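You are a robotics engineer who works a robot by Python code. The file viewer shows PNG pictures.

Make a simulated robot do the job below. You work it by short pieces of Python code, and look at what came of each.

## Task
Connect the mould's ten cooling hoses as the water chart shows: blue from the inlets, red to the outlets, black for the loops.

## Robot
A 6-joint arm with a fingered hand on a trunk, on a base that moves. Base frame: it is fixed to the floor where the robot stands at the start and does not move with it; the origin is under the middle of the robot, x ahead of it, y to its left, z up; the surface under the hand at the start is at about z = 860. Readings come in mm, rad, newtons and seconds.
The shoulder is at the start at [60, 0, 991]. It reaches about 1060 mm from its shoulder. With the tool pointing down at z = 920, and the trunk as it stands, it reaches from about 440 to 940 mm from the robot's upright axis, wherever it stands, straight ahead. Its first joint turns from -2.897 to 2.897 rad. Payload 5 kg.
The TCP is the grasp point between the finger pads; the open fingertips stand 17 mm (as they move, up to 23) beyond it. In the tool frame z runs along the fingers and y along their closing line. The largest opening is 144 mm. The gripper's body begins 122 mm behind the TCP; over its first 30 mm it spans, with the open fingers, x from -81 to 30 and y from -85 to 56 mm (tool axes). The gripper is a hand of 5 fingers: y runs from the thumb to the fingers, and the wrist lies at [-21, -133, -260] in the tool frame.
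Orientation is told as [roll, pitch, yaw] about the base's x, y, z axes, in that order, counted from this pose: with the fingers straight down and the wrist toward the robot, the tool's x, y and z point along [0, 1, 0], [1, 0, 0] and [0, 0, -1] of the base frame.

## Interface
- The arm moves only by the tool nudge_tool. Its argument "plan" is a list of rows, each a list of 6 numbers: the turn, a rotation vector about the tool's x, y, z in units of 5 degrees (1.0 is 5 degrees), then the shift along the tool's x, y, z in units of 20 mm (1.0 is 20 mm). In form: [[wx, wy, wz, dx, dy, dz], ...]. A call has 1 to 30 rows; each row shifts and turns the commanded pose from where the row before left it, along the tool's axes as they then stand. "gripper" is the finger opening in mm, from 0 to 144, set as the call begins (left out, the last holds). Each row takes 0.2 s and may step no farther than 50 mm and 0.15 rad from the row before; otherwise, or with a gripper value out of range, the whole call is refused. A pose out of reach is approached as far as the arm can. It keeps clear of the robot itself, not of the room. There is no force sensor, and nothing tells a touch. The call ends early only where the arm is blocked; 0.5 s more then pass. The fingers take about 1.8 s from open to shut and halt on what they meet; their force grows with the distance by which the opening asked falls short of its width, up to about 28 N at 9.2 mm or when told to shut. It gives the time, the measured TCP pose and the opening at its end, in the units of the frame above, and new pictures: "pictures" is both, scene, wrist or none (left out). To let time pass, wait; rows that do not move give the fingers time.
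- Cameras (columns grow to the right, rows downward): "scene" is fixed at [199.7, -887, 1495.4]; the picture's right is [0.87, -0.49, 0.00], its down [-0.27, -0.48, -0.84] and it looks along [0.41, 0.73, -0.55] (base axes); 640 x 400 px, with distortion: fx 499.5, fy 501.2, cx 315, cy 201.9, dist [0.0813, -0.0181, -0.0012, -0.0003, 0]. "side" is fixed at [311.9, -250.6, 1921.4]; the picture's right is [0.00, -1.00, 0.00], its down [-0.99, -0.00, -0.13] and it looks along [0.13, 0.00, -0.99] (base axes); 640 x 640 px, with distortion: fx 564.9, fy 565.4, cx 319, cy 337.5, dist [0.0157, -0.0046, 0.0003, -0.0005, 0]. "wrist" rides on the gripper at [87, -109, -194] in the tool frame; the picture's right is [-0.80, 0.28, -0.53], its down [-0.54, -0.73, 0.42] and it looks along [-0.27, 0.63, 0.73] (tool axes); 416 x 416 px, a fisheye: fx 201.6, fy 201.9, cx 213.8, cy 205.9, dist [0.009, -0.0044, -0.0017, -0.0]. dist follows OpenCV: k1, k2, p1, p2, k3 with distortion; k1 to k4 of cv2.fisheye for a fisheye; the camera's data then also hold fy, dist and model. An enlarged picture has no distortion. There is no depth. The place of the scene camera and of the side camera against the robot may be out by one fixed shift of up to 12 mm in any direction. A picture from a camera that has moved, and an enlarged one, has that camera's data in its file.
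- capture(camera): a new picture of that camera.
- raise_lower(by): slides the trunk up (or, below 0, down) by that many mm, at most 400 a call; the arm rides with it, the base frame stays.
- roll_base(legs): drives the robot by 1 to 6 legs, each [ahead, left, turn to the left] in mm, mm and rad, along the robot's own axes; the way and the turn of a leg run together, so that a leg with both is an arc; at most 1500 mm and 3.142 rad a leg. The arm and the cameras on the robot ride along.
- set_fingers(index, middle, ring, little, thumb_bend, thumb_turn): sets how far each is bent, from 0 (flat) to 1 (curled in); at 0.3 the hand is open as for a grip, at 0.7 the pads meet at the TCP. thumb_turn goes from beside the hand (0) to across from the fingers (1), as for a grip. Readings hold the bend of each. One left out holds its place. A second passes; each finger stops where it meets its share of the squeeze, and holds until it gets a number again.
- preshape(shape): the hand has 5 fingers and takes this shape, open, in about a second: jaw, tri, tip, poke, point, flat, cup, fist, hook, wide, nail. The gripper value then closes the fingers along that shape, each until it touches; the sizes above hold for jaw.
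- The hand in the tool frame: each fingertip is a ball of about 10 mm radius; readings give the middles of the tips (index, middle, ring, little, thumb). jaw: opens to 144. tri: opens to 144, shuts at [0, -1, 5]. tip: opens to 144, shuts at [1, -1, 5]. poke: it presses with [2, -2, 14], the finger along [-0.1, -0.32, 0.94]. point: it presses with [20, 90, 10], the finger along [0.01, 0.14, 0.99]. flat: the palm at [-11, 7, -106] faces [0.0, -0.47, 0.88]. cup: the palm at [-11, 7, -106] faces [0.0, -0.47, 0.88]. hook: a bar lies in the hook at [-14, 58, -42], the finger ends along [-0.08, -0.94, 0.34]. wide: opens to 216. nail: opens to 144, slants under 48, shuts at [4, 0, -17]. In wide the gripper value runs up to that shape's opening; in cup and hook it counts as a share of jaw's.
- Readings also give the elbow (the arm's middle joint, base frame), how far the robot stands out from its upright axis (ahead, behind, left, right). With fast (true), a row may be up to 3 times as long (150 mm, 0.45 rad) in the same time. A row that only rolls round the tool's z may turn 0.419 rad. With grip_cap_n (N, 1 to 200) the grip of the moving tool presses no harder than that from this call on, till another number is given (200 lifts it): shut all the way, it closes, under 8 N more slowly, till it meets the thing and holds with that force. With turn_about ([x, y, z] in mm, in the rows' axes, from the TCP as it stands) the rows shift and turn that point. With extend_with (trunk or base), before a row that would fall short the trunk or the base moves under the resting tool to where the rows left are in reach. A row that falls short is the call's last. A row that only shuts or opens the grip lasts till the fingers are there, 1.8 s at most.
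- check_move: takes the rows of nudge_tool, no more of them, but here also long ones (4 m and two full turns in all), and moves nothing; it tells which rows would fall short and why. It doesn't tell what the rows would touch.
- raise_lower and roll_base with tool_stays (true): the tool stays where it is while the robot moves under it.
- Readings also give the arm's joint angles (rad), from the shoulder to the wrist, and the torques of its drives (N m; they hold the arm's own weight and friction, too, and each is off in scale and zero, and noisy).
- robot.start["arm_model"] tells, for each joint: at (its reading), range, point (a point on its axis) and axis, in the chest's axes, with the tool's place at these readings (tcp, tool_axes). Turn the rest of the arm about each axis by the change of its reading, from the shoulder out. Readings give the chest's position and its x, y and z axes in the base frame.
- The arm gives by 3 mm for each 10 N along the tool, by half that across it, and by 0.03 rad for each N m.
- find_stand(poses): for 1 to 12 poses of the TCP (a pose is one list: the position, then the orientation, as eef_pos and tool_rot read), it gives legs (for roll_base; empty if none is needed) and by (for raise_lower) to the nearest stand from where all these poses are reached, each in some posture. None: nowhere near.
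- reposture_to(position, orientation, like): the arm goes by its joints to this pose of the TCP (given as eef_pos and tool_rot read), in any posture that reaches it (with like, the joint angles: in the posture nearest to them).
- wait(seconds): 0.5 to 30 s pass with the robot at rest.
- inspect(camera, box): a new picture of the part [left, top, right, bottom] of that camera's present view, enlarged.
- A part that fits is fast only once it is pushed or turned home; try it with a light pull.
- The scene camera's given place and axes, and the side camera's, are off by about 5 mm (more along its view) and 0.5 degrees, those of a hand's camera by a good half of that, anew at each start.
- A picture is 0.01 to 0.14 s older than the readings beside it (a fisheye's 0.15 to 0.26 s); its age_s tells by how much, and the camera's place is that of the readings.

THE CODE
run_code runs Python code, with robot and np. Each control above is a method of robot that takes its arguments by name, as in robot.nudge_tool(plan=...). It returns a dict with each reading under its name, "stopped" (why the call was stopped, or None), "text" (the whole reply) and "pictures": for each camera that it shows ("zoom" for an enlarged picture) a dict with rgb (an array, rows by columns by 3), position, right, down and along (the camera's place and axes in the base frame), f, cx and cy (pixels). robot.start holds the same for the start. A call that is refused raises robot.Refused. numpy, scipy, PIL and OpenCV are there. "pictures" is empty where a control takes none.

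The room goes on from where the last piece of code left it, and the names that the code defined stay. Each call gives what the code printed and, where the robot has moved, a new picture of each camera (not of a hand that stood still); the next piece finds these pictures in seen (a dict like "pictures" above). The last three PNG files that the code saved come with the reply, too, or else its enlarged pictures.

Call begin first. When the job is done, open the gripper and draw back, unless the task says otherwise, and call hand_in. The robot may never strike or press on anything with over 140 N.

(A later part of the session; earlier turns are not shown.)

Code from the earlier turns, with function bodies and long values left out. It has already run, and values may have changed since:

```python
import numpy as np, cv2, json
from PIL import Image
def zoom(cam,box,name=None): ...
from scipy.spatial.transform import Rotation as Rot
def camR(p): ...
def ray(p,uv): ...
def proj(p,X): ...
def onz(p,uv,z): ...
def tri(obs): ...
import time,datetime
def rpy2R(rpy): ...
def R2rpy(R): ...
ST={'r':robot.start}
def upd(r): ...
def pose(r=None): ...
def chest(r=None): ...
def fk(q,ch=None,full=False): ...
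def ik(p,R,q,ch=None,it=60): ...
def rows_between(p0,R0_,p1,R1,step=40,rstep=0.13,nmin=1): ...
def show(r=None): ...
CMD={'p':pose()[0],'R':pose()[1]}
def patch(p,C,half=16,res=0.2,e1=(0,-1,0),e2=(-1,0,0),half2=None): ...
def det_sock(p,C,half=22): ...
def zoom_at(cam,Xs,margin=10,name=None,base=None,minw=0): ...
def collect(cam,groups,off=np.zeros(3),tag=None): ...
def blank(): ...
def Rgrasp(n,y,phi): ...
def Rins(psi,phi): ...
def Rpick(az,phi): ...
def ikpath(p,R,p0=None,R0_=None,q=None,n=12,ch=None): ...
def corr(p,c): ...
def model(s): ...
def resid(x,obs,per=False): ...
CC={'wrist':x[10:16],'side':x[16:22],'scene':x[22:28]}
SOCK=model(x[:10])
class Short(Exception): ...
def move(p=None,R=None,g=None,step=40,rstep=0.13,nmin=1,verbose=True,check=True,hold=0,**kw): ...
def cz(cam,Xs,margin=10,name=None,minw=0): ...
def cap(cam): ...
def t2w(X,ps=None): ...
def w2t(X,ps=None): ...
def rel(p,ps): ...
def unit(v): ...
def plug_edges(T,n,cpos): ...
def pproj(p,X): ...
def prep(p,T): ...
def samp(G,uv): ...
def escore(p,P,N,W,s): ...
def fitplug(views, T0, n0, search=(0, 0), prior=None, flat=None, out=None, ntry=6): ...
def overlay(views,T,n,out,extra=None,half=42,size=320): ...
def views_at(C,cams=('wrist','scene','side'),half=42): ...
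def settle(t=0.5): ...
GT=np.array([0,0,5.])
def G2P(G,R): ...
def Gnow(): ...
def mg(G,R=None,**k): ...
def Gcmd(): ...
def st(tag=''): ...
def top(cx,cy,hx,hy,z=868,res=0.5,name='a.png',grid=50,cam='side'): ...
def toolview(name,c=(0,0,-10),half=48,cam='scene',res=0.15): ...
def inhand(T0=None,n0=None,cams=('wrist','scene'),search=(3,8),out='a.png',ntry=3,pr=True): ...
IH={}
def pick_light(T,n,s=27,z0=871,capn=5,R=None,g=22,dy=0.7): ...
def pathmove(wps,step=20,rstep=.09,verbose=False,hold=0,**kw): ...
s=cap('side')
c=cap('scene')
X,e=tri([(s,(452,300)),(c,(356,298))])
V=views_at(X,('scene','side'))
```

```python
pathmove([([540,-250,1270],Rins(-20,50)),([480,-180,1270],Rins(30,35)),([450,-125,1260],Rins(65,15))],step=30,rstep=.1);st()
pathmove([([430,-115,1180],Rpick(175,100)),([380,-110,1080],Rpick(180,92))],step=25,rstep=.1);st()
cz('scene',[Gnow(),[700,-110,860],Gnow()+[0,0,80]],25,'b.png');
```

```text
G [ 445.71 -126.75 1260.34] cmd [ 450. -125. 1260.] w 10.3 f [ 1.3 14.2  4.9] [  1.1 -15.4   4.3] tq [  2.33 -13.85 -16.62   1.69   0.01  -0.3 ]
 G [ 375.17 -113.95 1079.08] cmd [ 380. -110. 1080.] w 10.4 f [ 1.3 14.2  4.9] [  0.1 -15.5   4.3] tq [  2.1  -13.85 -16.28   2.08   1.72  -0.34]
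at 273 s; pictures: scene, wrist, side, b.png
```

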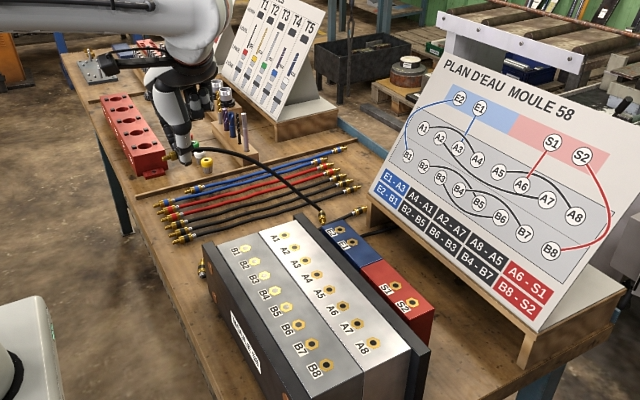

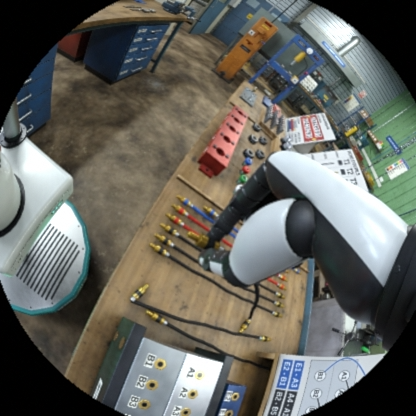

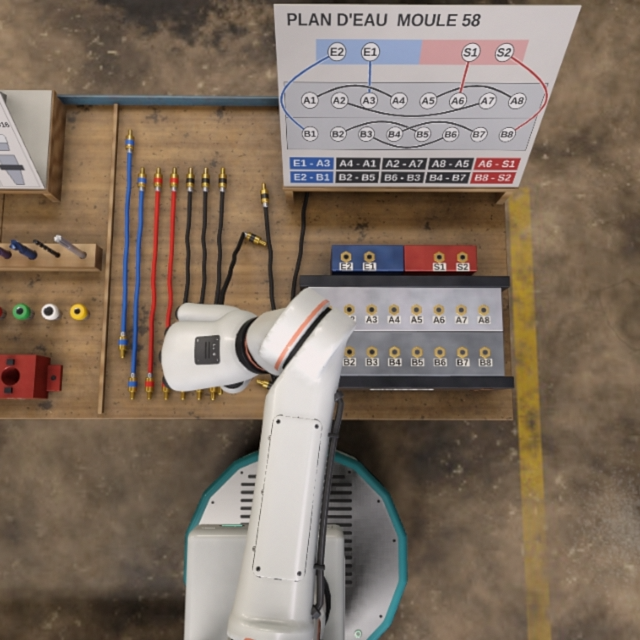

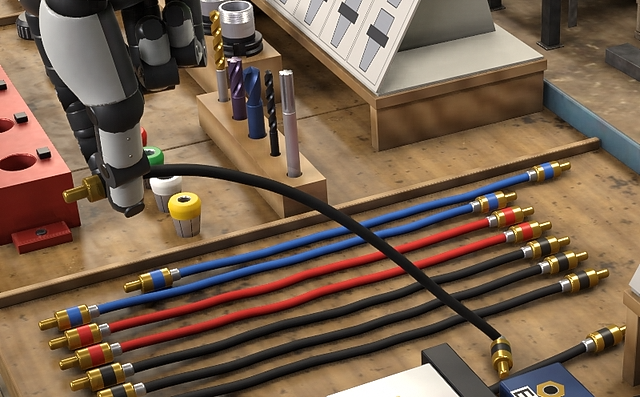

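```python
def sync(k=0.7):
    pm,Rm=pose();CMD['p']=CMD['p']+k*(pm-CMD['p']);CMD['R']=Rot.from_rotvec(k*Rot.from_matrix(Rm@CMD['R'].T).as_rotvec()).as_matrix()@CMD['R']
sync()
pathmove([([300,-115,920],Rpick(180,90)),([274,-118,880],Rpick(180,90))],step=20);sync()
mg([274,-118,864],verbose=False,step=5);st()
move(g=30,verbose=False,hold=3,grip_cap_n=200);mg([280,-118,925],verbose=False,step=15)
upd(robot.preshape(shape='tri'));move(Gcmd()*0+G2P([285,-118,915],Rpick(180,60)),Rpick(180,60),g=30,verbose=False,hold=3);settle();sync()
T,n=inhand(T0=[241,-118,858],n0=np.array([-1.,0,-.12]),search=(8,20),ntry=4,out='a.png',cams=('wrist','scene','side'));st();print(ST['r']['fingertips'])
```

```text
G [ 271.91 -118.56  862.6 ] cmd [ 274. -118.  864.] w 10.4 f [ 1.3 14.2  4.9] [  0.1 -15.5   4.3] tq [  1.68 -10.95 -13.75   1.69   1.94  -0.39]
tip [ 240.89 -122.62  853.2 ] n [-0.98 -0.07 -0.21] [0.09, 0.46, 0.46] | tool T [ 5.84 -4.85 80.53] n [ 0.74 -0.07  0.67] phi 47.6 s 51.4 off [-37.52  -0.87  41.05] w 28.6
 G [ 279.23 -118.11  918.4 ] cmd [ 284.22 -117.93  915.4 ] w 28.6 f [11.  24.2  5.7] [ -0.1 -24.7   4.1] tq [  1.81 -17.46 -13.16   1.61   2.68  -0.48]
[[11.0, 24.2, 5.7], [-11.6, 25.1, 5.3], [-34.4, -10.3, -78.4], [-51.8, -11.0, -88.3], [-0.1, -24.7, 4.1]]
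at 284 s; pictures: scene, wrist, side, a.png
```

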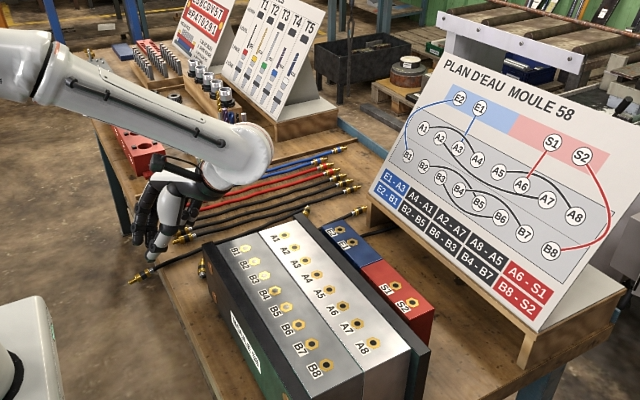

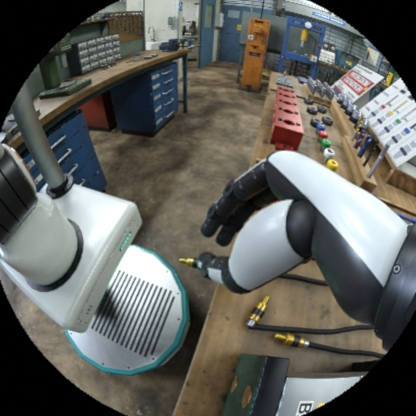

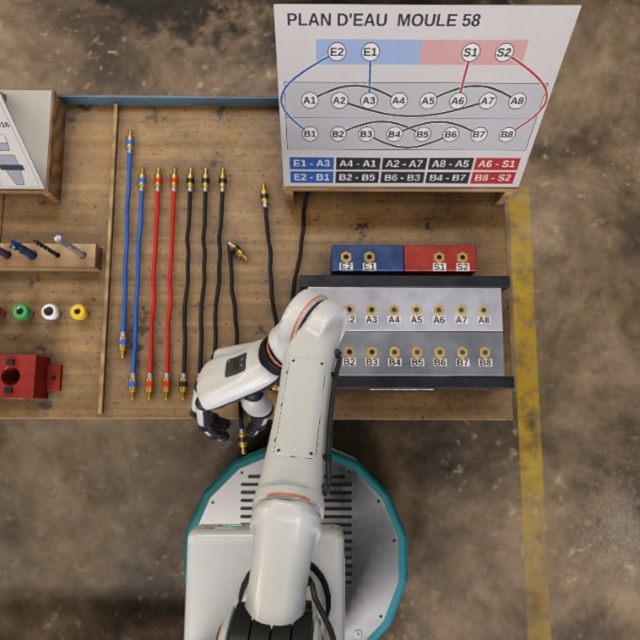

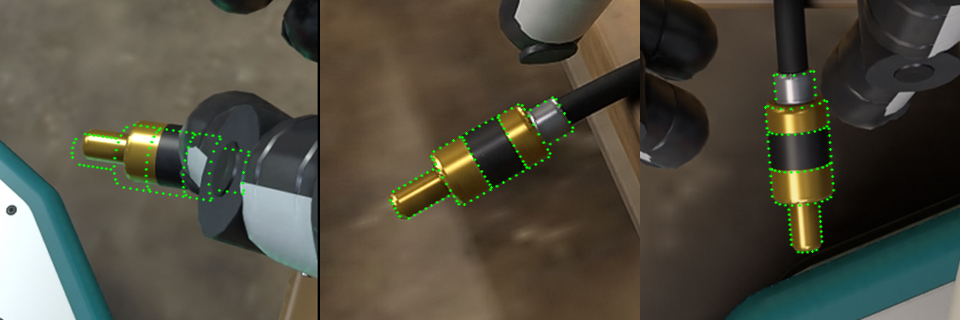

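```python
POBS=[]
def shift_search(p,T,n,rad=4.0):
    P,N,W=plug_edges(T,n,np.array(p['position']));v=unit(T-24*n-p['position']);a=unit(np.cross(v,n));b=np.cross(v,a)
    best=np.zeros(2)
    for s,r,stp in ((0.5,rad,0.6),(0.22,0.7,0.14)):
        g=np.arange(-r,r+1e-6,stp);D=np.array([(x,y) for x in g for y in g])+best;D3=D[:,:1]*a+D[:,1:]*b
        X=(P[None]+D3[:,None]).reshape(-1,3);uv=pproj(p,X);nn=pproj(p,P+N*.5)-pproj(p,P);nn/=np.linalg.norm(nn,axis=1)[:,None]+1e-9;nn=np.tile(nn,(len(D),1))
        g_=samp(p['_G'][s],uv);gn=np.linalg.norm(g_[:,:3]*nn[:,:1]+g_[:,3:]*nn[:,1:],axis=1);gt=np.linalg.norm(-g_[:,:3]*nn[:,1:]+g_[:,3:]*nn[:,:1],axis=1)
        m=np.maximum(gn-0.7*gt,0);sc=((m/(m+18)).reshape(len(D),-1)*W).sum(1)/W.sum()-0.0015*(D**2).sum(1);best=D[np.argmax(sc)]
    return best[0]*a+best[1]*b,float(sc.max())
def fit2(views,T0,n0,search=(3,8),ntry=3,out=None,wts=None,cams=None,prior=None,rad=3.5,minsc=0.17,extra=None):
    T,n,sc=fitplug(views,T0,n0,search=search,ntry=ntry,prior=prior)
    if len(views)>1:
      wts=wts or [3]+[1]*(len(views)-1);pos0=[np.array(p['position']) for p in views]
      for it in range(2):
        C=T-24*n;A=np.eye(3)*0.003;b=C*0.003;rays=[]
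        for p,o,w in zip(views,pos0,wts):
            d,s_=shift_search(p,T,n,rad if it==0 else 1.2);v=unit(C+d-p['position']);rays.append((v,s_))
            if s_>minsc: M=w*(np.eye(3)-np.outer(v,v));A+=M;b+=M@o
        C2=np.linalg.solve(A,b)
        for p,o,(v,s_) in zip(views,pos0,rays):
            e=C2-o;p['position']=o+(e-v*(e@v) if s_>minsc else 0)
        T,n,sc=fitplug(views,C2+24*n,n,prior=prior)
      if out: overlay(views,T,n,out,extra)
      sh=[round(float(np.linalg.norm(p['position']-o)),1) for p,o in zip(views,pos0)]
      if cams and sum(s>0.28 for s in sc)>=2:
          POBS.append([(c,{k:(o if k=='position' else v) for k,v in p.items() if k not in('rgb','_G','_R','_sc')},pproj(p,(T-24*n)[None])[0],CC[c].copy()) for c,p,o,s_ in zip(cams,views,pos0,sc) if s_>0.28])
      return T,n,(sc,sh)
    if out: overlay(views,T,n,out,extra)
    return T,n,(sc,[0])
def Gtool():
    f=np.array(ST['r']['fingertips'])
    return (f[0]+f[4])/2 if ST['r']['shape']!='tri' else (f[0]+f[1])/4+f[4]/2
def Gnow(): return t2w(Gtool())
def inhand(T0=None,n0=None,cams=('wrist','scene','side'),search=(3,8),out='a.png',ntry=3,pr=True,rad=3.5,extra=None):
    pm,Rm=pose()
    T0=t2w(IH['T']) if T0 is None else np.array(T0,float);n0=Rm@IH['n'] if n0 is None else unit(n0)
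    V=views_at(T0-20*unit(n0),cams,half=34+search[0]);T,n,sc=fit2(V,T0,n0,search=search,ntry=ntry,out=out,cams=cams,rad=rad,extra=extra)
    IH['T']=w2t(T);IH['n']=n@Rm;IH['V']=V;IH['sc']=sc[0];g=Gtool();s=(IH['T']-g)@IH['n'];off=IH['T']-s*IH['n']-g
    if pr: print('tip',T,'n',n,sc,'| tool T',IH['T'],'n',IH['n'],'phi %.1f s %.1f'%(np.degrees(np.arctan2(IH['n'][0],IH['n'][2])),s),'off',off,'w',ST['r']['grip_width'])
    return T,n
t0=time.time();T,n=inhand(T,n,search=(0,0));print(time.time()-t0)
for X0,n0 in [([339,-64,869],[-1,0,0]),([339,-13,869],[-1,0,0]),([339,18,869],[-1,0,0]),([339,80,869],[-1,0,0])]:
    inhand(X0,n0,cams=('wrist','scene'),search=(5,8),out='b.png')
```

```text
tip [ 241.89 -120.85  852.19] n [-0.97 -0.07 -0.21] ([0.34, 0.48, 0.5], [0.9, 1.1, 1.8]) | tool T [ 4.48 -3.07 80.9 ] n [ 0.74 -0.08  0.67] phi 47.6 s 54.9 off [-35.7    1.14  39.18] w 28.6
7.4971137046813965
tip [343.   -45.97 855.21] n [-1.    0.03 -0.01] ([0.02, 0.52], [0.0, 0.0]) | tool T [-81.    72.38  27.61] n [0.86 0.03 0.51] phi 59.2 s -55.8 off [-32.93  73.9   51.36] w 28.6
tip [345.    -9.35 850.05] n [-0.99  0.02 -0.13] ([0.03, 0.23], [0.0, 0.0]) | tool T [-85.1  109.03  31.11] n [0.79 0.01 0.61] phi 52.5 s -50.0 off [-45.24 109.66  56.75] w 28.6
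tip [344.31  63.98 838.52] n [-0.93  0.1   0.36] ([0.07, 0.21], [0.0, 0.0]) | tool T [-89.85 182.37  41.52] n [0.98 0.1  0.15] phi 81.1 s -64.9 off [-25.82 188.65  46.75] w 28.6
tip [348.65  67.4  913.7 ] n [-0.78  0.05  0.62] ([0.08, 0.09], [0.0, 0.0]) | tool T [-55.83 185.67 -25.67] n [ 0.99  0.04 -0.14] phi 98.3 s -42.3 off [-13.84 187.6  -36.54] w 28.6
at 284 s; pictures: a.png, b.png
```

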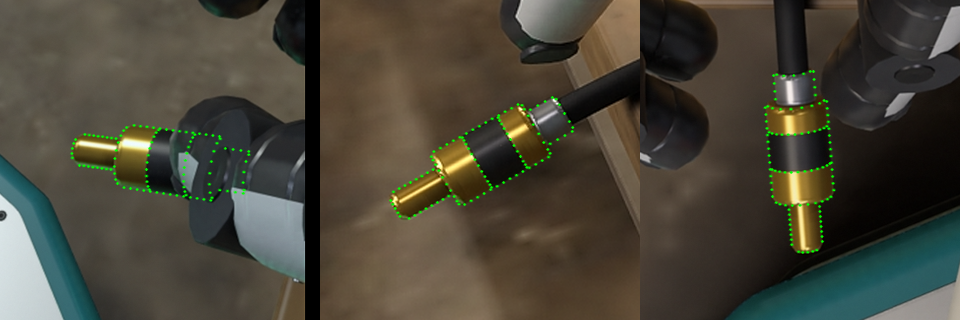

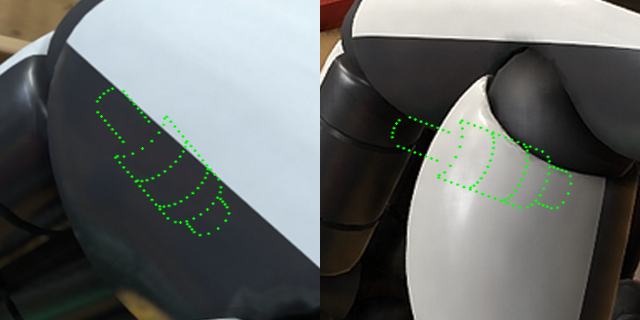

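```python
az=np.degrees(np.arctan2(n[1],n[0]));R=Rpick(az,58)
G=T-33*n+R[:,1]*0.5
mg(G+[0,0,30],R,verbose=False,g=28);mg(G+[0,0,10],verbose=False,step=15);st();mg(G,verbose=False,step=4,hold=1);st();settle()
inhand(T,n,search=(2,5),ntry=2,out='a.png')
move(g=0,verbose=False,hold=3,grip_cap_n=6);st('closed')
move(g=0,verbose=False,hold=3,grip_cap_n=28);st('closed');print(ST['r']['fingertips']);settle()
inhand(search=(2,8),ntry=2,out='b.png')
```

```text
G [ 274.27 -117.62  868.06] cmd [ 274.02 -118.01  869.2 ] w 27.7 f [11.  24.2  5.7] [ -0.1 -24.7   4.1] tq [  1.44 -18.99 -11.44   1.5    2.66  -0.47]
 G [ 274.88 -117.92  857.76] cmd [ 274.02 -118.01  859.2 ] w 27.7 f [11.  24.2  5.7] [ -0.1 -24.7   4.1] tq [  2.   -19.27 -11.54   1.5    2.68  -0.47]
tip [ 241.37 -121.58  852.71] n [-0.97 -0.07 -0.22] ([0.55, 0.42, 0.48], [0.4, 0.7, 0.9]) | tool T [25.66 -1.49 26.78] n [0.71 0.01 0.7 ] phi 45.3 s 34.0 off [ 1.76 -1.38 -1.75] w 27.7
closed G [ 274.54 -119.03  857.29] cmd [ 274.02 -118.01  859.2 ] w 9.9 f [11.9 15.5  6.3] [ -0.2 -16.5   4.5] tq [  1.6  -19.31 -11.85   1.36   2.77  -0.45]
closed G [ 274.45 -117.19  857.83] cmd [ 274.02 -118.01  859.2 ] w 5.6 f [13.2 15.6  6.5] [  0.5 -11.6   3.4] tq [  1.99 -19.2  -11.44   1.34   2.8   -0.51]
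[[13.2, 15.6, 6.5], [-13.4, 8.8, 5.4], [-36.1, -6.2, -93.2], [-53.5, -7.8, -99.8], [0.5, -11.6, 3.4]]
tip [ 241.6  -123.71  850.06] n [-0.9  -0.25 -0.35] ([0.37, 0.39, 0.39], [0.4, 0.7, 0.9]) | tool T [24.21 -3.74 28.92] n [ 0.59 -0.18  0.78] phi 37.1 s 34.9 off [ 3.89  2.61 -2.33] w 4.7
at 292 s; pictures: scene, wrist, side, a.png, b.png
```

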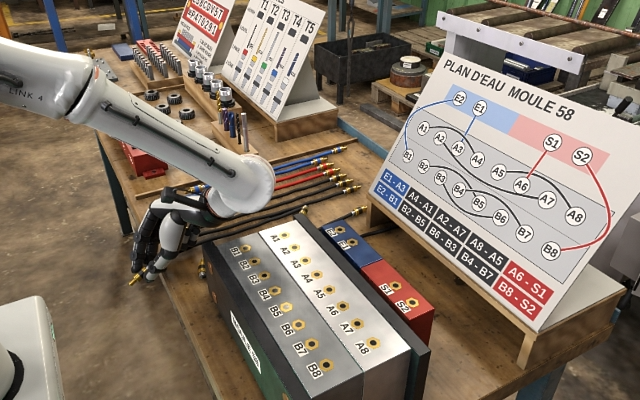

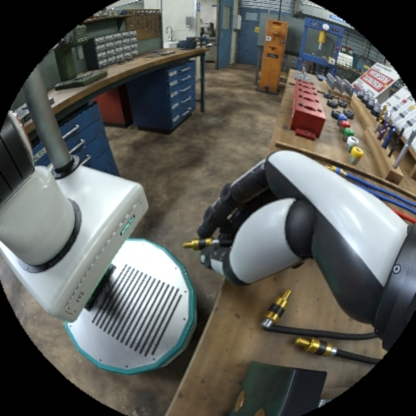

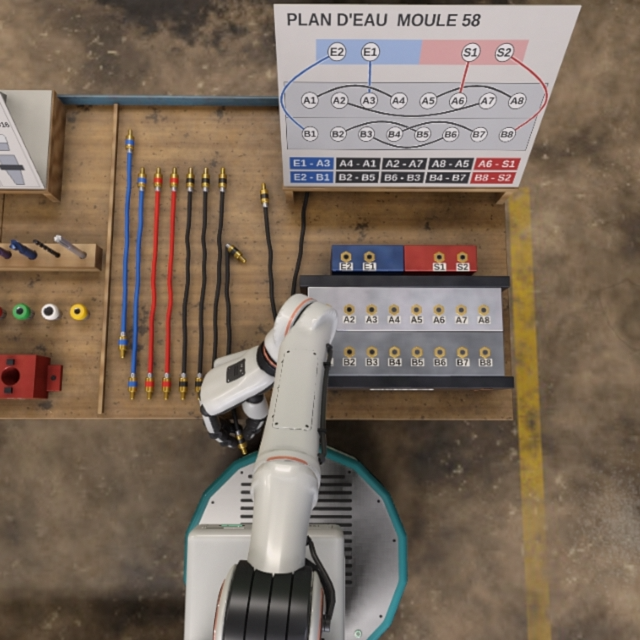

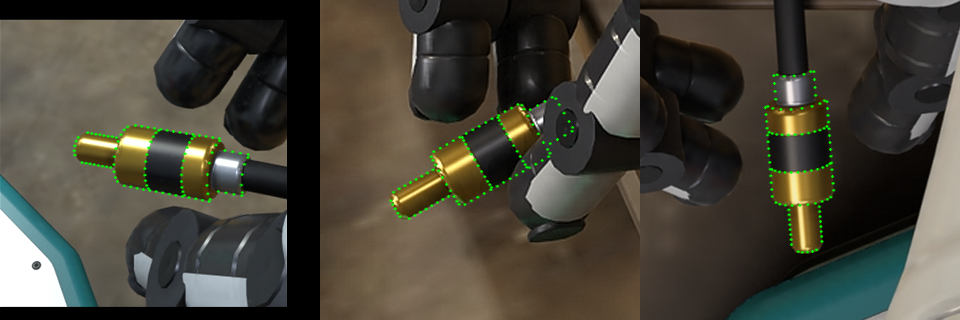

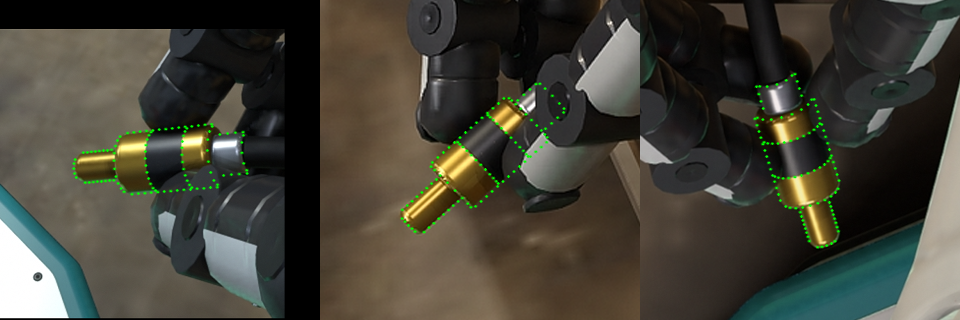

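```python
for i in range(2):
    settle(2);print(ST['r']['fingertips'][:2],ST['r']['fingertips'][4]);inhand(search=(2,12),ntry=2,out='ab'[i]+'.png')
```

```text
[[14.5, 14.7, 6.1], [-12.5, 7.9, 3.8]] [-1.8, -11.2, 2.8]
tip [ 241.6  -123.71  850.03] n [-0.9  -0.25 -0.35] ([0.36, 0.39, 0.39], [0.5, 0.6, 0.9]) | tool T [24.21 -3.73 28.95] n [ 0.59 -0.18  0.79] phi 37.0 s 34.9 off [ 3.97  2.65 -2.36] w 4.7
[[14.5, 14.7, 6.1], [-12.5, 7.9, 3.8]] [-1.8, -11.2, 2.8]
tip [ 241.58 -123.69  850.  ] n [-0.9  -0.25 -0.35] ([0.35, 0.39, 0.39], [0.5, 0.7, 0.9]) | tool T [24.26 -3.76 28.92] n [ 0.59 -0.18  0.78] phi 37.0 s 34.9 off [ 3.97  2.65 -2.37] w 4.7
at 296 s; pictures: scene, wrist, side, a.png, b.png
```

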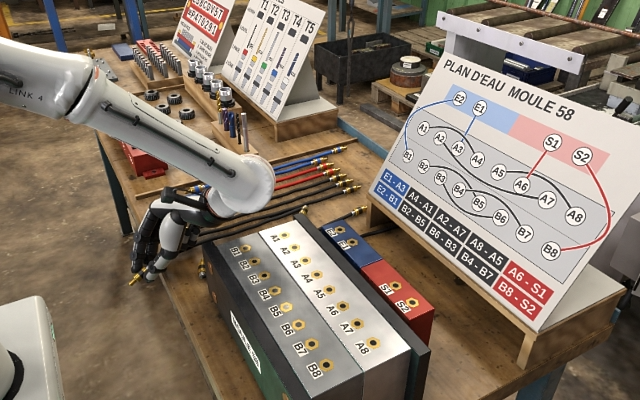

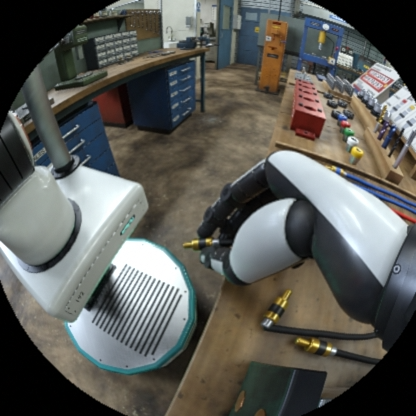

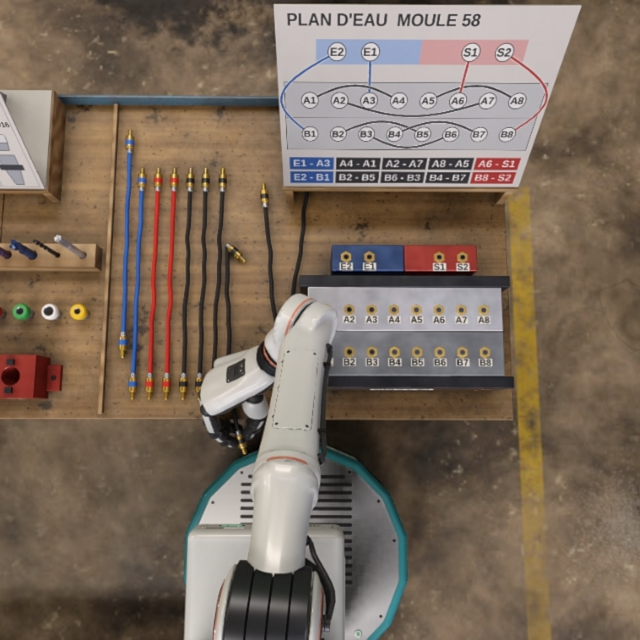

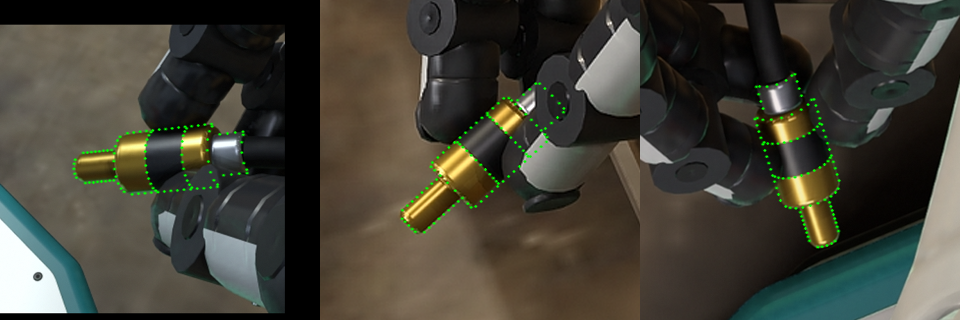

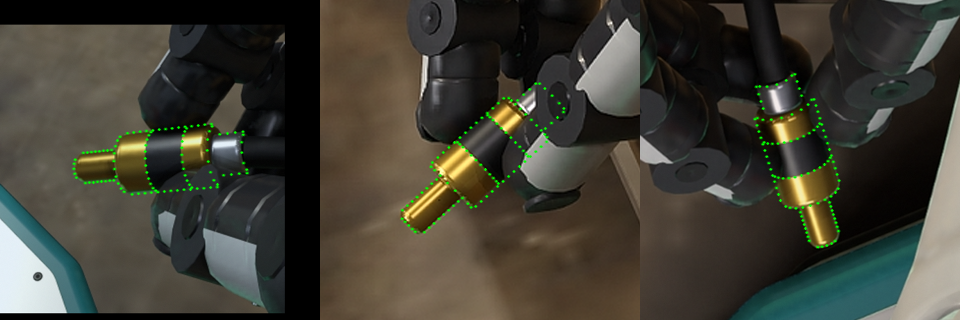

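```python
def align(a,b):
    a=unit(a);b=unit(b);ax=np.cross(a,b);s=np.linalg.norm(ax)
    return np.eye(3) if s<1e-9 else Rot.from_rotvec(ax/s*np.arctan2(s,a@b)).as_matrix()
def Rfor(psi,nt=None,nw=(0,0,-1.)):
    nt=IH['n'] if nt is None else nt;phi=np.degrees(np.arctan2(nt[0],nt[2]));R=Rins(psi,phi)
    return align(R@nt,nw)@R
pathmove([([285,-118,950],None),([340,-118,1060],Rpick(180,90))],step=20,rstep=.08);st()
pathmove([([440,-125,1200],Rins(70,15)),([470,-170,1240],Rfor(40))],step=20,rstep=.07);settle(1);st()
inhand(search=(3,15),ntry=3)
cz('scene',[Gnow(),[620,-300,970],Gnow()+[0,0,130]],45,'b.png');
```

```text
G [ 340.99 -119.44 1058.72] cmd [ 340. -118. 1060.] w 4.6 f [14.5 14.7  6.1] [ -1.8 -11.2   2.8] tq [  2.2  -12.44 -16.02   2.07   1.89  -0.45]
 G [ 469.96 -169.83 1240.89] cmd [ 470. -170. 1240.] w 5.1 f [14.5 14.7  6.1] [ -1.8 -11.2   2.8] tq [  2.11  -8.7  -18.72  -0.1   -2.72  -0.34]
tip [ 471.94 -164.52 1204.43] n [-0.01 -0.02 -1.  ] ([0.5, 0.35, 0.09], [0.0, 0.1, 0.0]) | tool T [23.78 -1.94 31.67] n [ 0.58 -0.21  0.79] phi 36.1 s 36.3 off [ 3.23  5.58 -0.89] w 5.1
at 308 s; pictures: scene, wrist, side, a.png, b.png
```

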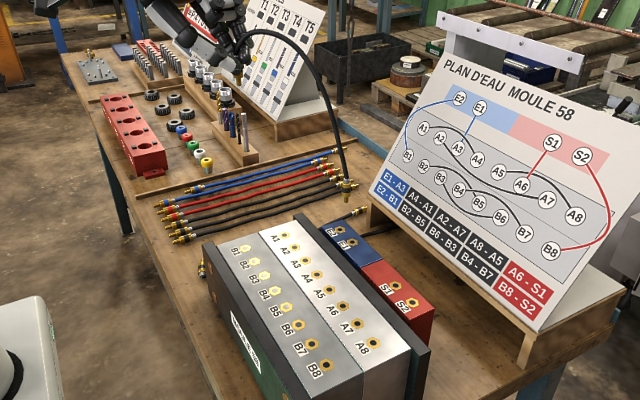

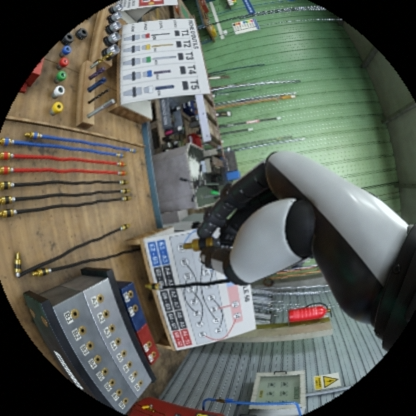

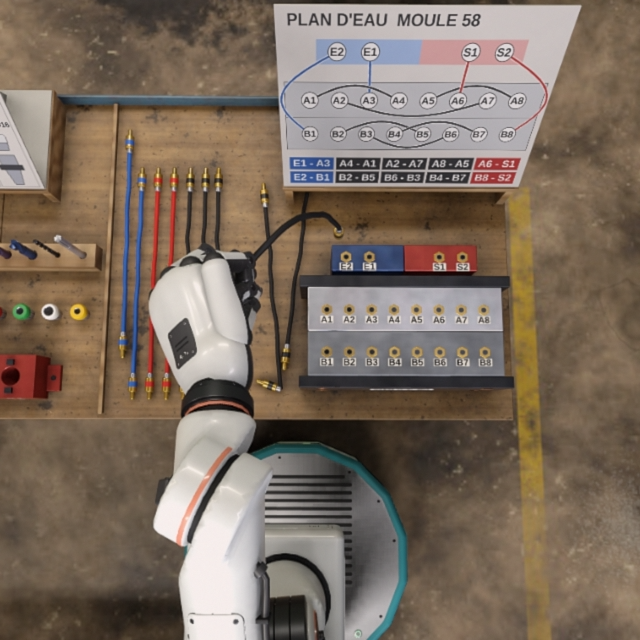

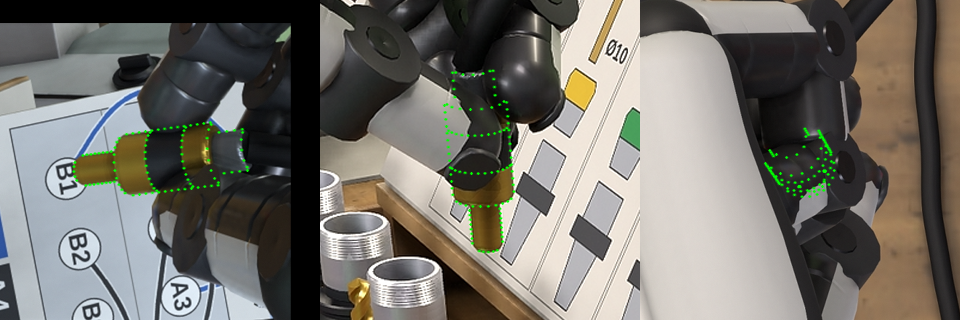

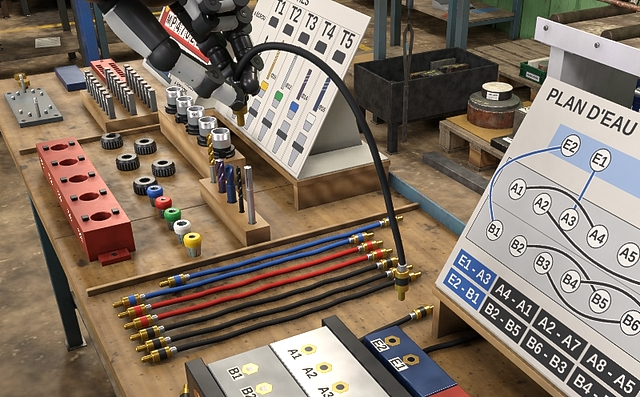

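```python
s=cap('side');c=cap('scene');print('swivel',*tri([(s,(339,233)),(c,(347,186))]))
def lean(d,deg): 
    d=unit([d[0],d[1],0]);return unit(-np.array([0,0,1.])*np.cos(np.radians(deg))-d*np.sin(np.radians(deg)))
def azv(a): return np.array([np.cos(np.radians(a)),np.sin(np.radians(a)),0])
wps=[([480,-260,1260],Rfor(5,nw=lean(azv(-90),10))),([490,-400,1260],Rfor(-35,nw=lean(azv(-150),15))),([490,-480,1260],Rfor(-55,nw=lean(azv(155),20))),([490,-535,1255],Rfor(-65,nw=lean(azv(110),20)))]
pathmove(wps,step=15,rstep=.06);settle(1);st()
cz('scene',[Gnow(),[400,-300,970],Gnow()+[0,0,80]],35,'a.png');
```

```text
swivel [ 600.64 -290.82 1046.  ] [1.5, 1.5]
 G [ 493.28 -535.74 1254.6 ] cmd [ 490. -535. 1255.] w 3.7 f [14.5 16.5  6.1] [-1.2 -7.6  2.3] tq [  1.77 -24.79 -16.2   -3.76  -1.95  -0.26]
at 319 s; pictures: scene, wrist, side, a.png
```

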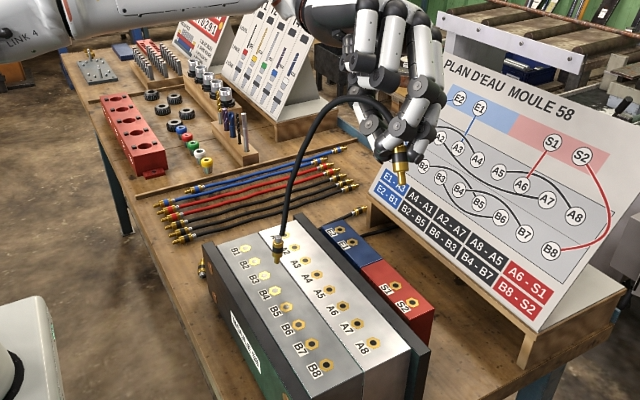

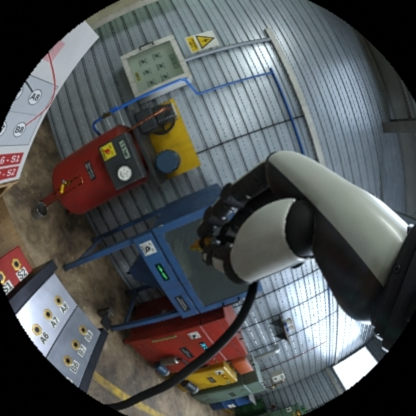

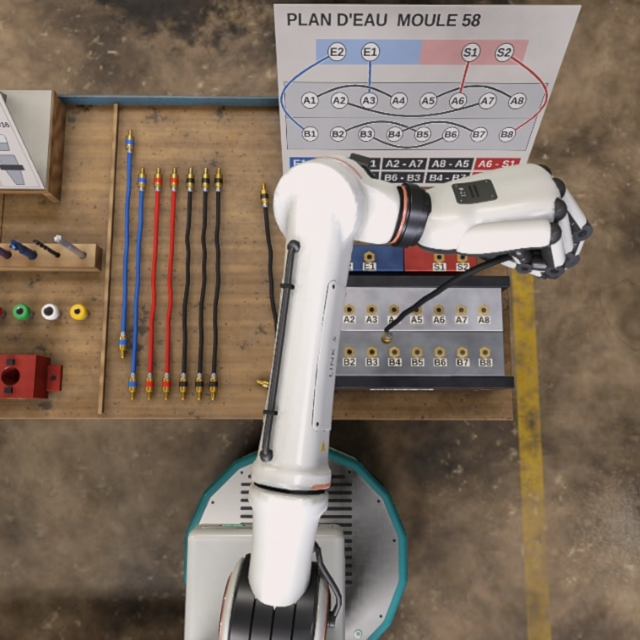

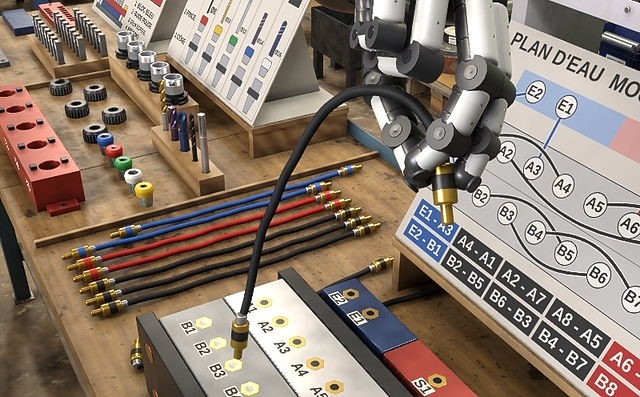

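```python
print(ST['r']['fingertips'])
IHprev=dict(IH)
T,n=inhand(search=(10,30),ntry=6,cams=('wrist','scene'))
cz('scene',[T,T-60*n],25,'b.png');cz('wrist',[T,T-60*n],20,'c.png');
```

```text
[[14.5, 16.5, 6.1], [-12.5, 1.3, 0.7], [-36.1, -6.2, -93.2], [-53.5, -7.8, -99.8], [-1.2, -7.6, 2.3]]
tip [ 483.66 -572.1  1224.52] n [-0.2  -0.53 -0.83] ([0.39, 0.33], [0.1, 0.2]) | tool T [ 5.8   8.98 49.92] n [ 0.24 -0.11  0.96] phi 14.1 s 45.9 off [-5.25 13.23  2.79] w 3.7
at 326 s; pictures: a.png, b.png, c.png
```

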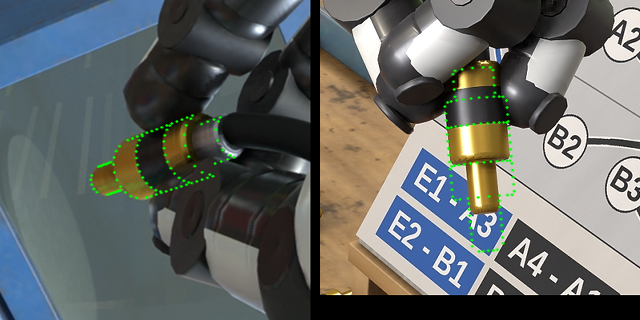

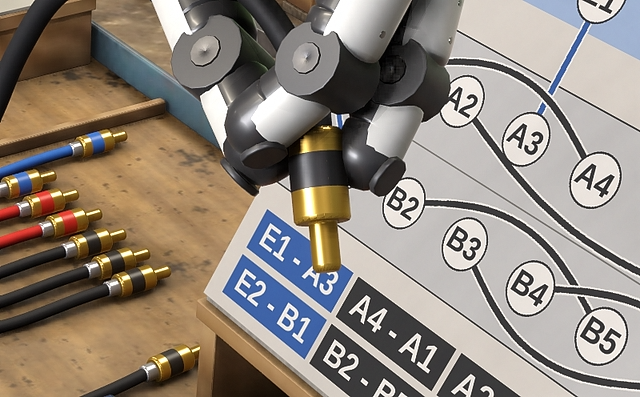

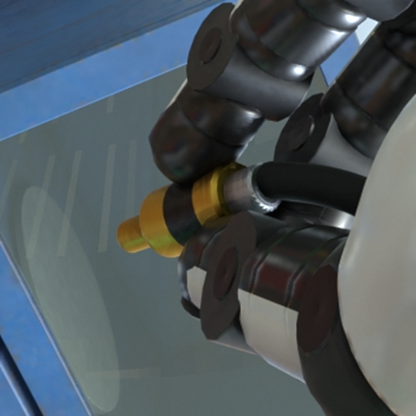

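```python
_plug_edges0=plug_edges
def plug_edges(T,n,cpos):
    v=unit(cpos-(T-n*24));ca=v@n;e1=unit(v-n*ca);e2=np.cross(n,e1);P=[];N=[];W=[]
    def line(s0,s1,r,k,w=1):
        s=np.linspace(s0,s1,k)[:,None]
        for sg in (1,-1): P.append(T-n*s+sg*r*e2);N.append(np.tile(sg*e2,(k,1)));W.append(np.full(k,w))
    def arc(s,r,a0,a1,k,w=1):
        a=np.radians(np.linspace(a0,a1,k))[:,None];P.append(T-n*s+r*(np.cos(a)*e1+np.sin(a)*e2));m=np.cross(-np.sin(a)*e1+np.cos(a)*e2,v);N.append(m/np.linalg.norm(m,axis=1)[:,None]);W.append(np.full(k,w))
    sa=np.sqrt(1-ca*ca);hid=max(0,-ca)/max(sa,.2)*6.9
    line(1.8,max(2.5,13-hid),4,8);line(15.2,39,8,14);line(min(46,41+max(0,ca)/max(sa,.2)*6),47.3,5.2,4)
    arc(23.1,8,-70,70,12);arc(33.1,8,-70,70,12)
    if ca>0: arc(0.25,3.1,130,230,5) if ca>0 and False else arc(0.3,3.1,130,230,5);arc(39.85,7.6,-70,70,10,.7);arc(14.2,7.6,105,255,8,.3);arc(47.9,5,-65,65,5,.7)
    else: arc(0.3,3.1,-50,50,5);arc(14.15,7.6,-70,70,10,.7);arc(39.8,7.6,-75,75,8,.3);arc(47.9,4.8,-65,65,5,.4)
    # colour samples: W=-1 brass, W=-2 band
    for s,r,code in ((2.5,4,-1),(6,4,-1),(16,8,-1),(21,8,-1),(35,8,-1),(38,8,-1),(25,8,-2),(28,8,-2),(31,8,-2)): arc(s,r,-45,45,3,code)
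    return np.vstack(P),np.vstack(N),np.concatenate(W)
_prep0=prep
def prep(p,T):
    _prep0(p,T);f=cv2.GaussianBlur(p['rgb'].astype(np.float32),(0,0),max(.7,.5*p['_sc']))
    y=(np.minimum(f[...,0],f[...,1]*1.15)-f[...,2])/(f.max(2)+15);p['_Y']=np.clip((y-0.33)/0.2,0,1)[...,None]
def escore_all(p,P,N,W,s,D3=None):
    e=W>0;Pe=P[e];We=W[e];nn=pproj(p,Pe+N[e]*.5)-pproj(p,Pe);nn/=np.linalg.norm(nn,axis=1)[:,None]+1e-9
    D3=np.zeros((1,3)) if D3 is None else D3;k=len(D3)
    uv=pproj(p,(P[None]+D3[:,None]).reshape(-1,3)).reshape(k,-1,2)
    g=samp(p['_G'][s],uv[:,e].reshape(-1,2));nn=np.tile(nn,(k,1))
    gn=np.linalg.norm(g[:,:3]*nn[:,:1]+g[:,3:]*nn[:,1:],axis=1);gt=np.linalg.norm(-g[:,:3]*nn[:,1:]+g[:,3:]*nn[:,:1],axis=1)
    m=np.maximum(gn-0.7*gt,0);sc=((m/(m+18)).reshape(k,-1)*We).sum(1)/We.sum()
    y=samp(p['_Y'],uv[:,~e].reshape(-1,2)).reshape(k,-1);c=W[~e];col=y[:,c==-1].mean(1)-y[:,c==-2].mean(1)
    return sc+{1.2:0.3,0.5:0.15,0.22:0.04}[s]*col
def escore(p,P,N,W,s): return float(escore_all(p,P,N,W,s)[0])
def shift_search(p,T,n,rad=4.0):
    P,N,W=plug_edges(T,n,np.array(p['position']));v=unit(T-24*n-p['position']);a=unit(np.cross(v,n));b=np.cross(v,a);best=np.zeros(2)
    for s,r,stp in ((0.5,rad,0.6),(0.22,0.7,0.14)):
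        g=np.arange(-r,r+1e-6,stp);D=np.array([(x,y) for x in g for y in g])+best
        sc=escore_all(p,P,N,W,s,D[:,:1]*a+D[:,1:]*b)-0.0015*(D**2).sum(1);best=D[np.argmax(sc)]
    return best[0]*a+best[1]*b,float(sc.max())
def overlay(views,T,n,out,extra=None,half=42,size=300):
    tiles=[]
    for p in views:
        p['_R']=camR(p);C=T-(24 if extra is None else 16)*n;c=pproj(p,C[None])[0];sc=p['f']/((C-p['position'])@p['_R'][:,2]);k=size/(2*half*sc)
        M=np.array([[k,0,size/2-k*c[0]],[0,k,size/2-k*c[1]]]);im=cv2.warpAffine(p['rgb'],M,(size,size),flags=cv2.INTER_CUBIC)
        P,N,W=plug_edges(T,n,np.array(p['position']))
        for u in pproj(p,P[W>0])*k+M[:,2]: cv2.circle(im,(int(round(u[0]*8)),int(round(u[1]*8))),6,(0,255,0),-1,cv2.LINE_AA,3)
        if extra is not None:
            q=dict(p);q['position']=p.get('_pos0',p['position'])
            for u in pproj(q,np.array(extra).reshape(-1,3))*k+M[:,2]: cv2.circle(im,(int(round(u[0]*8)),int(round(u[1]*8))),8,(255,0,255),-1,cv2.LINE_AA,3)
        tiles.append(im)
    Image.fromarray(np.hstack(tiles)).save(out)
POBS.pop()
t0=time.time();T,n=inhand(t2w([3,3,39]),pose()[1]@np.array([.2,-.1,.97]),search=(8,20),ntry=4,cams=('wrist','scene'));print(time.time()-t0)
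```

```text
tip [ 488.23 -561.94 1228.51] n [-0.24 -0.59 -0.77] ([0.43, 0.55], [0.4, 1.3]) | tool T [ 8.07  5.02 39.  ] n [ 0.17 -0.05  0.98] phi 10.0 s 36.8 off [ 1.81  6.16 -0.01] w 3.7
12.579395294189453
at 330 s; pictures: a.png
```

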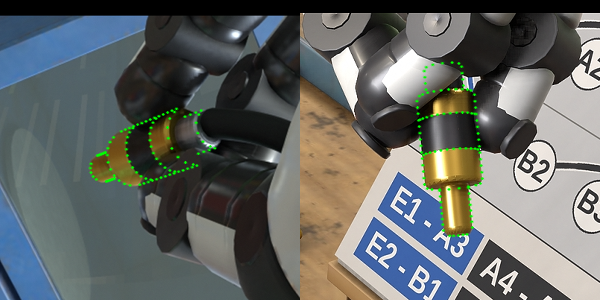

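```python
def Gtip(X,R): return np.array(X,float)-R@IH['T']+R@GT
S=SOCK['A8'];print(S)
R1=Rfor(-60,nw=lean(azv(110),18));R2=Rfor(-60)
pathmove([(Gtip(S+[0,0,190],R1),R1),(Gtip(S+[0,0,100],R2),R2)],step=12,rstep=.05);settle();st()
inhand(search=(3,12),ntry=3,cams=('wrist','scene'))
cz('scene',[Gnow(),[400,-250,970],Gnow()+[0,0,80],S],25,'b.png');
```

```text
[ 489.7  -538.6   971.37]
 G [ 485.95 -533.33 1107.16] cmd [ 484.56 -533.82 1105.97] w 3.7 f [15.  17.7  6.2] [-1.2 -7.6  2.3] tq [  1.93 -22.11 -17.83  -2.05  -1.69  -0.28]
tip [ 492.63 -538.39 1069.26] n [-0.01 -0.01 -1.  ] ([0.37, 0.3], [0.3, 1.0]) | tool T [ 9.66  6.69 39.75] n [ 0.16 -0.04  0.99] phi 9.1 s 37.9 off [ 3.79  7.44 -0.3 ] w 3.7
at 338 s; pictures: scene, wrist, side, a.png, b.png
```

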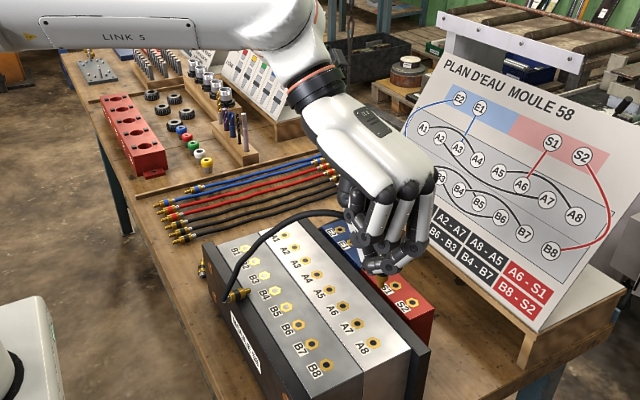

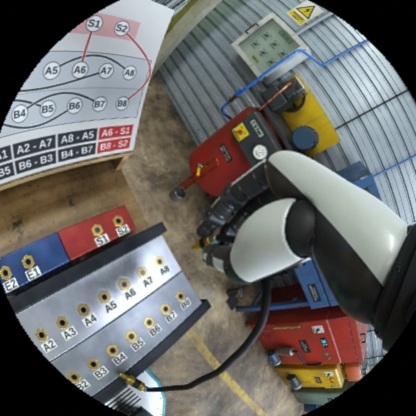

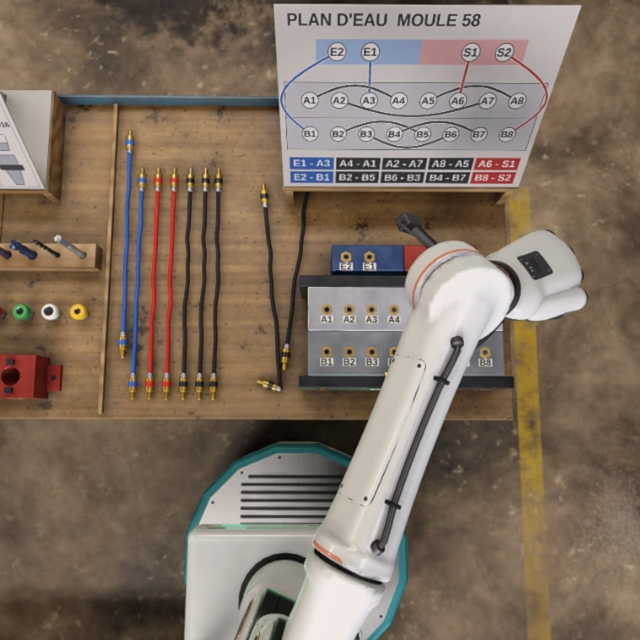

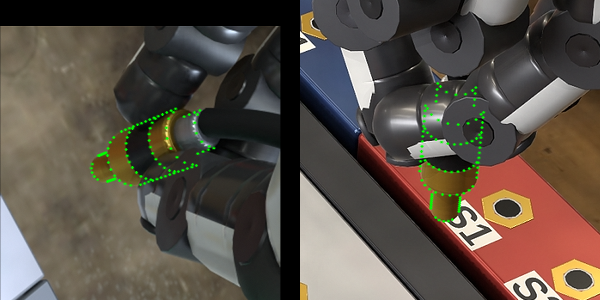

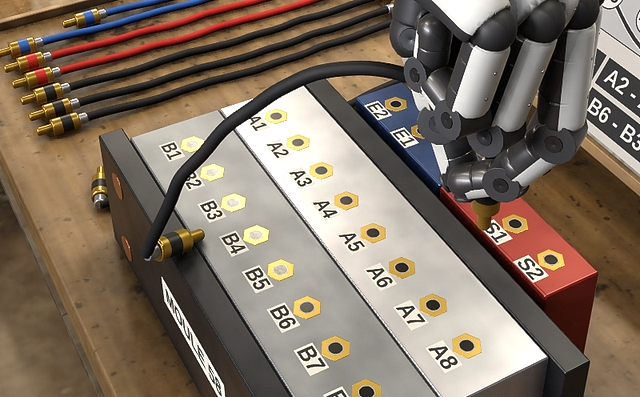

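```python
R1=Rfor(-62);R2=Rfor(-95)
pathmove([(Gtip(S+[0,0,165],R1),R1),(Gtip(S+[15,0,165],R2),R2),(Gtip(S+[15,0,100],R2),R2)],step=12,rstep=.05);settle();st()
inhand(search=(3,12),ntry=2,cams=('wrist','scene'))
cz('scene',[Gnow(),[400,-250,970],Gnow()+[0,0,80],S],25,'b.png');
```

```text
G [ 503.17 -530.46 1108.19] cmd [ 501.42 -530.1  1106.9 ] w 3.7 f [15.6 16.1  6.4] [-2.1 -6.6  1.7] tq [  1.47 -27.12 -16.22  -2.83  -1.38  -0.39]
tip [ 510.72 -534.01 1070.76] n [ 0.09  0.09 -0.99] ([0.42, 0.33], [0.0, 0.1]) | tool T [13.27  2.54 38.43] n [ 0.23 -0.14  0.96] phi 13.6 s 37.4 off [ 4.95  6.69 -0.25] w 3.7
at 345 s; pictures: scene, wrist, side, a.png, b.png
```

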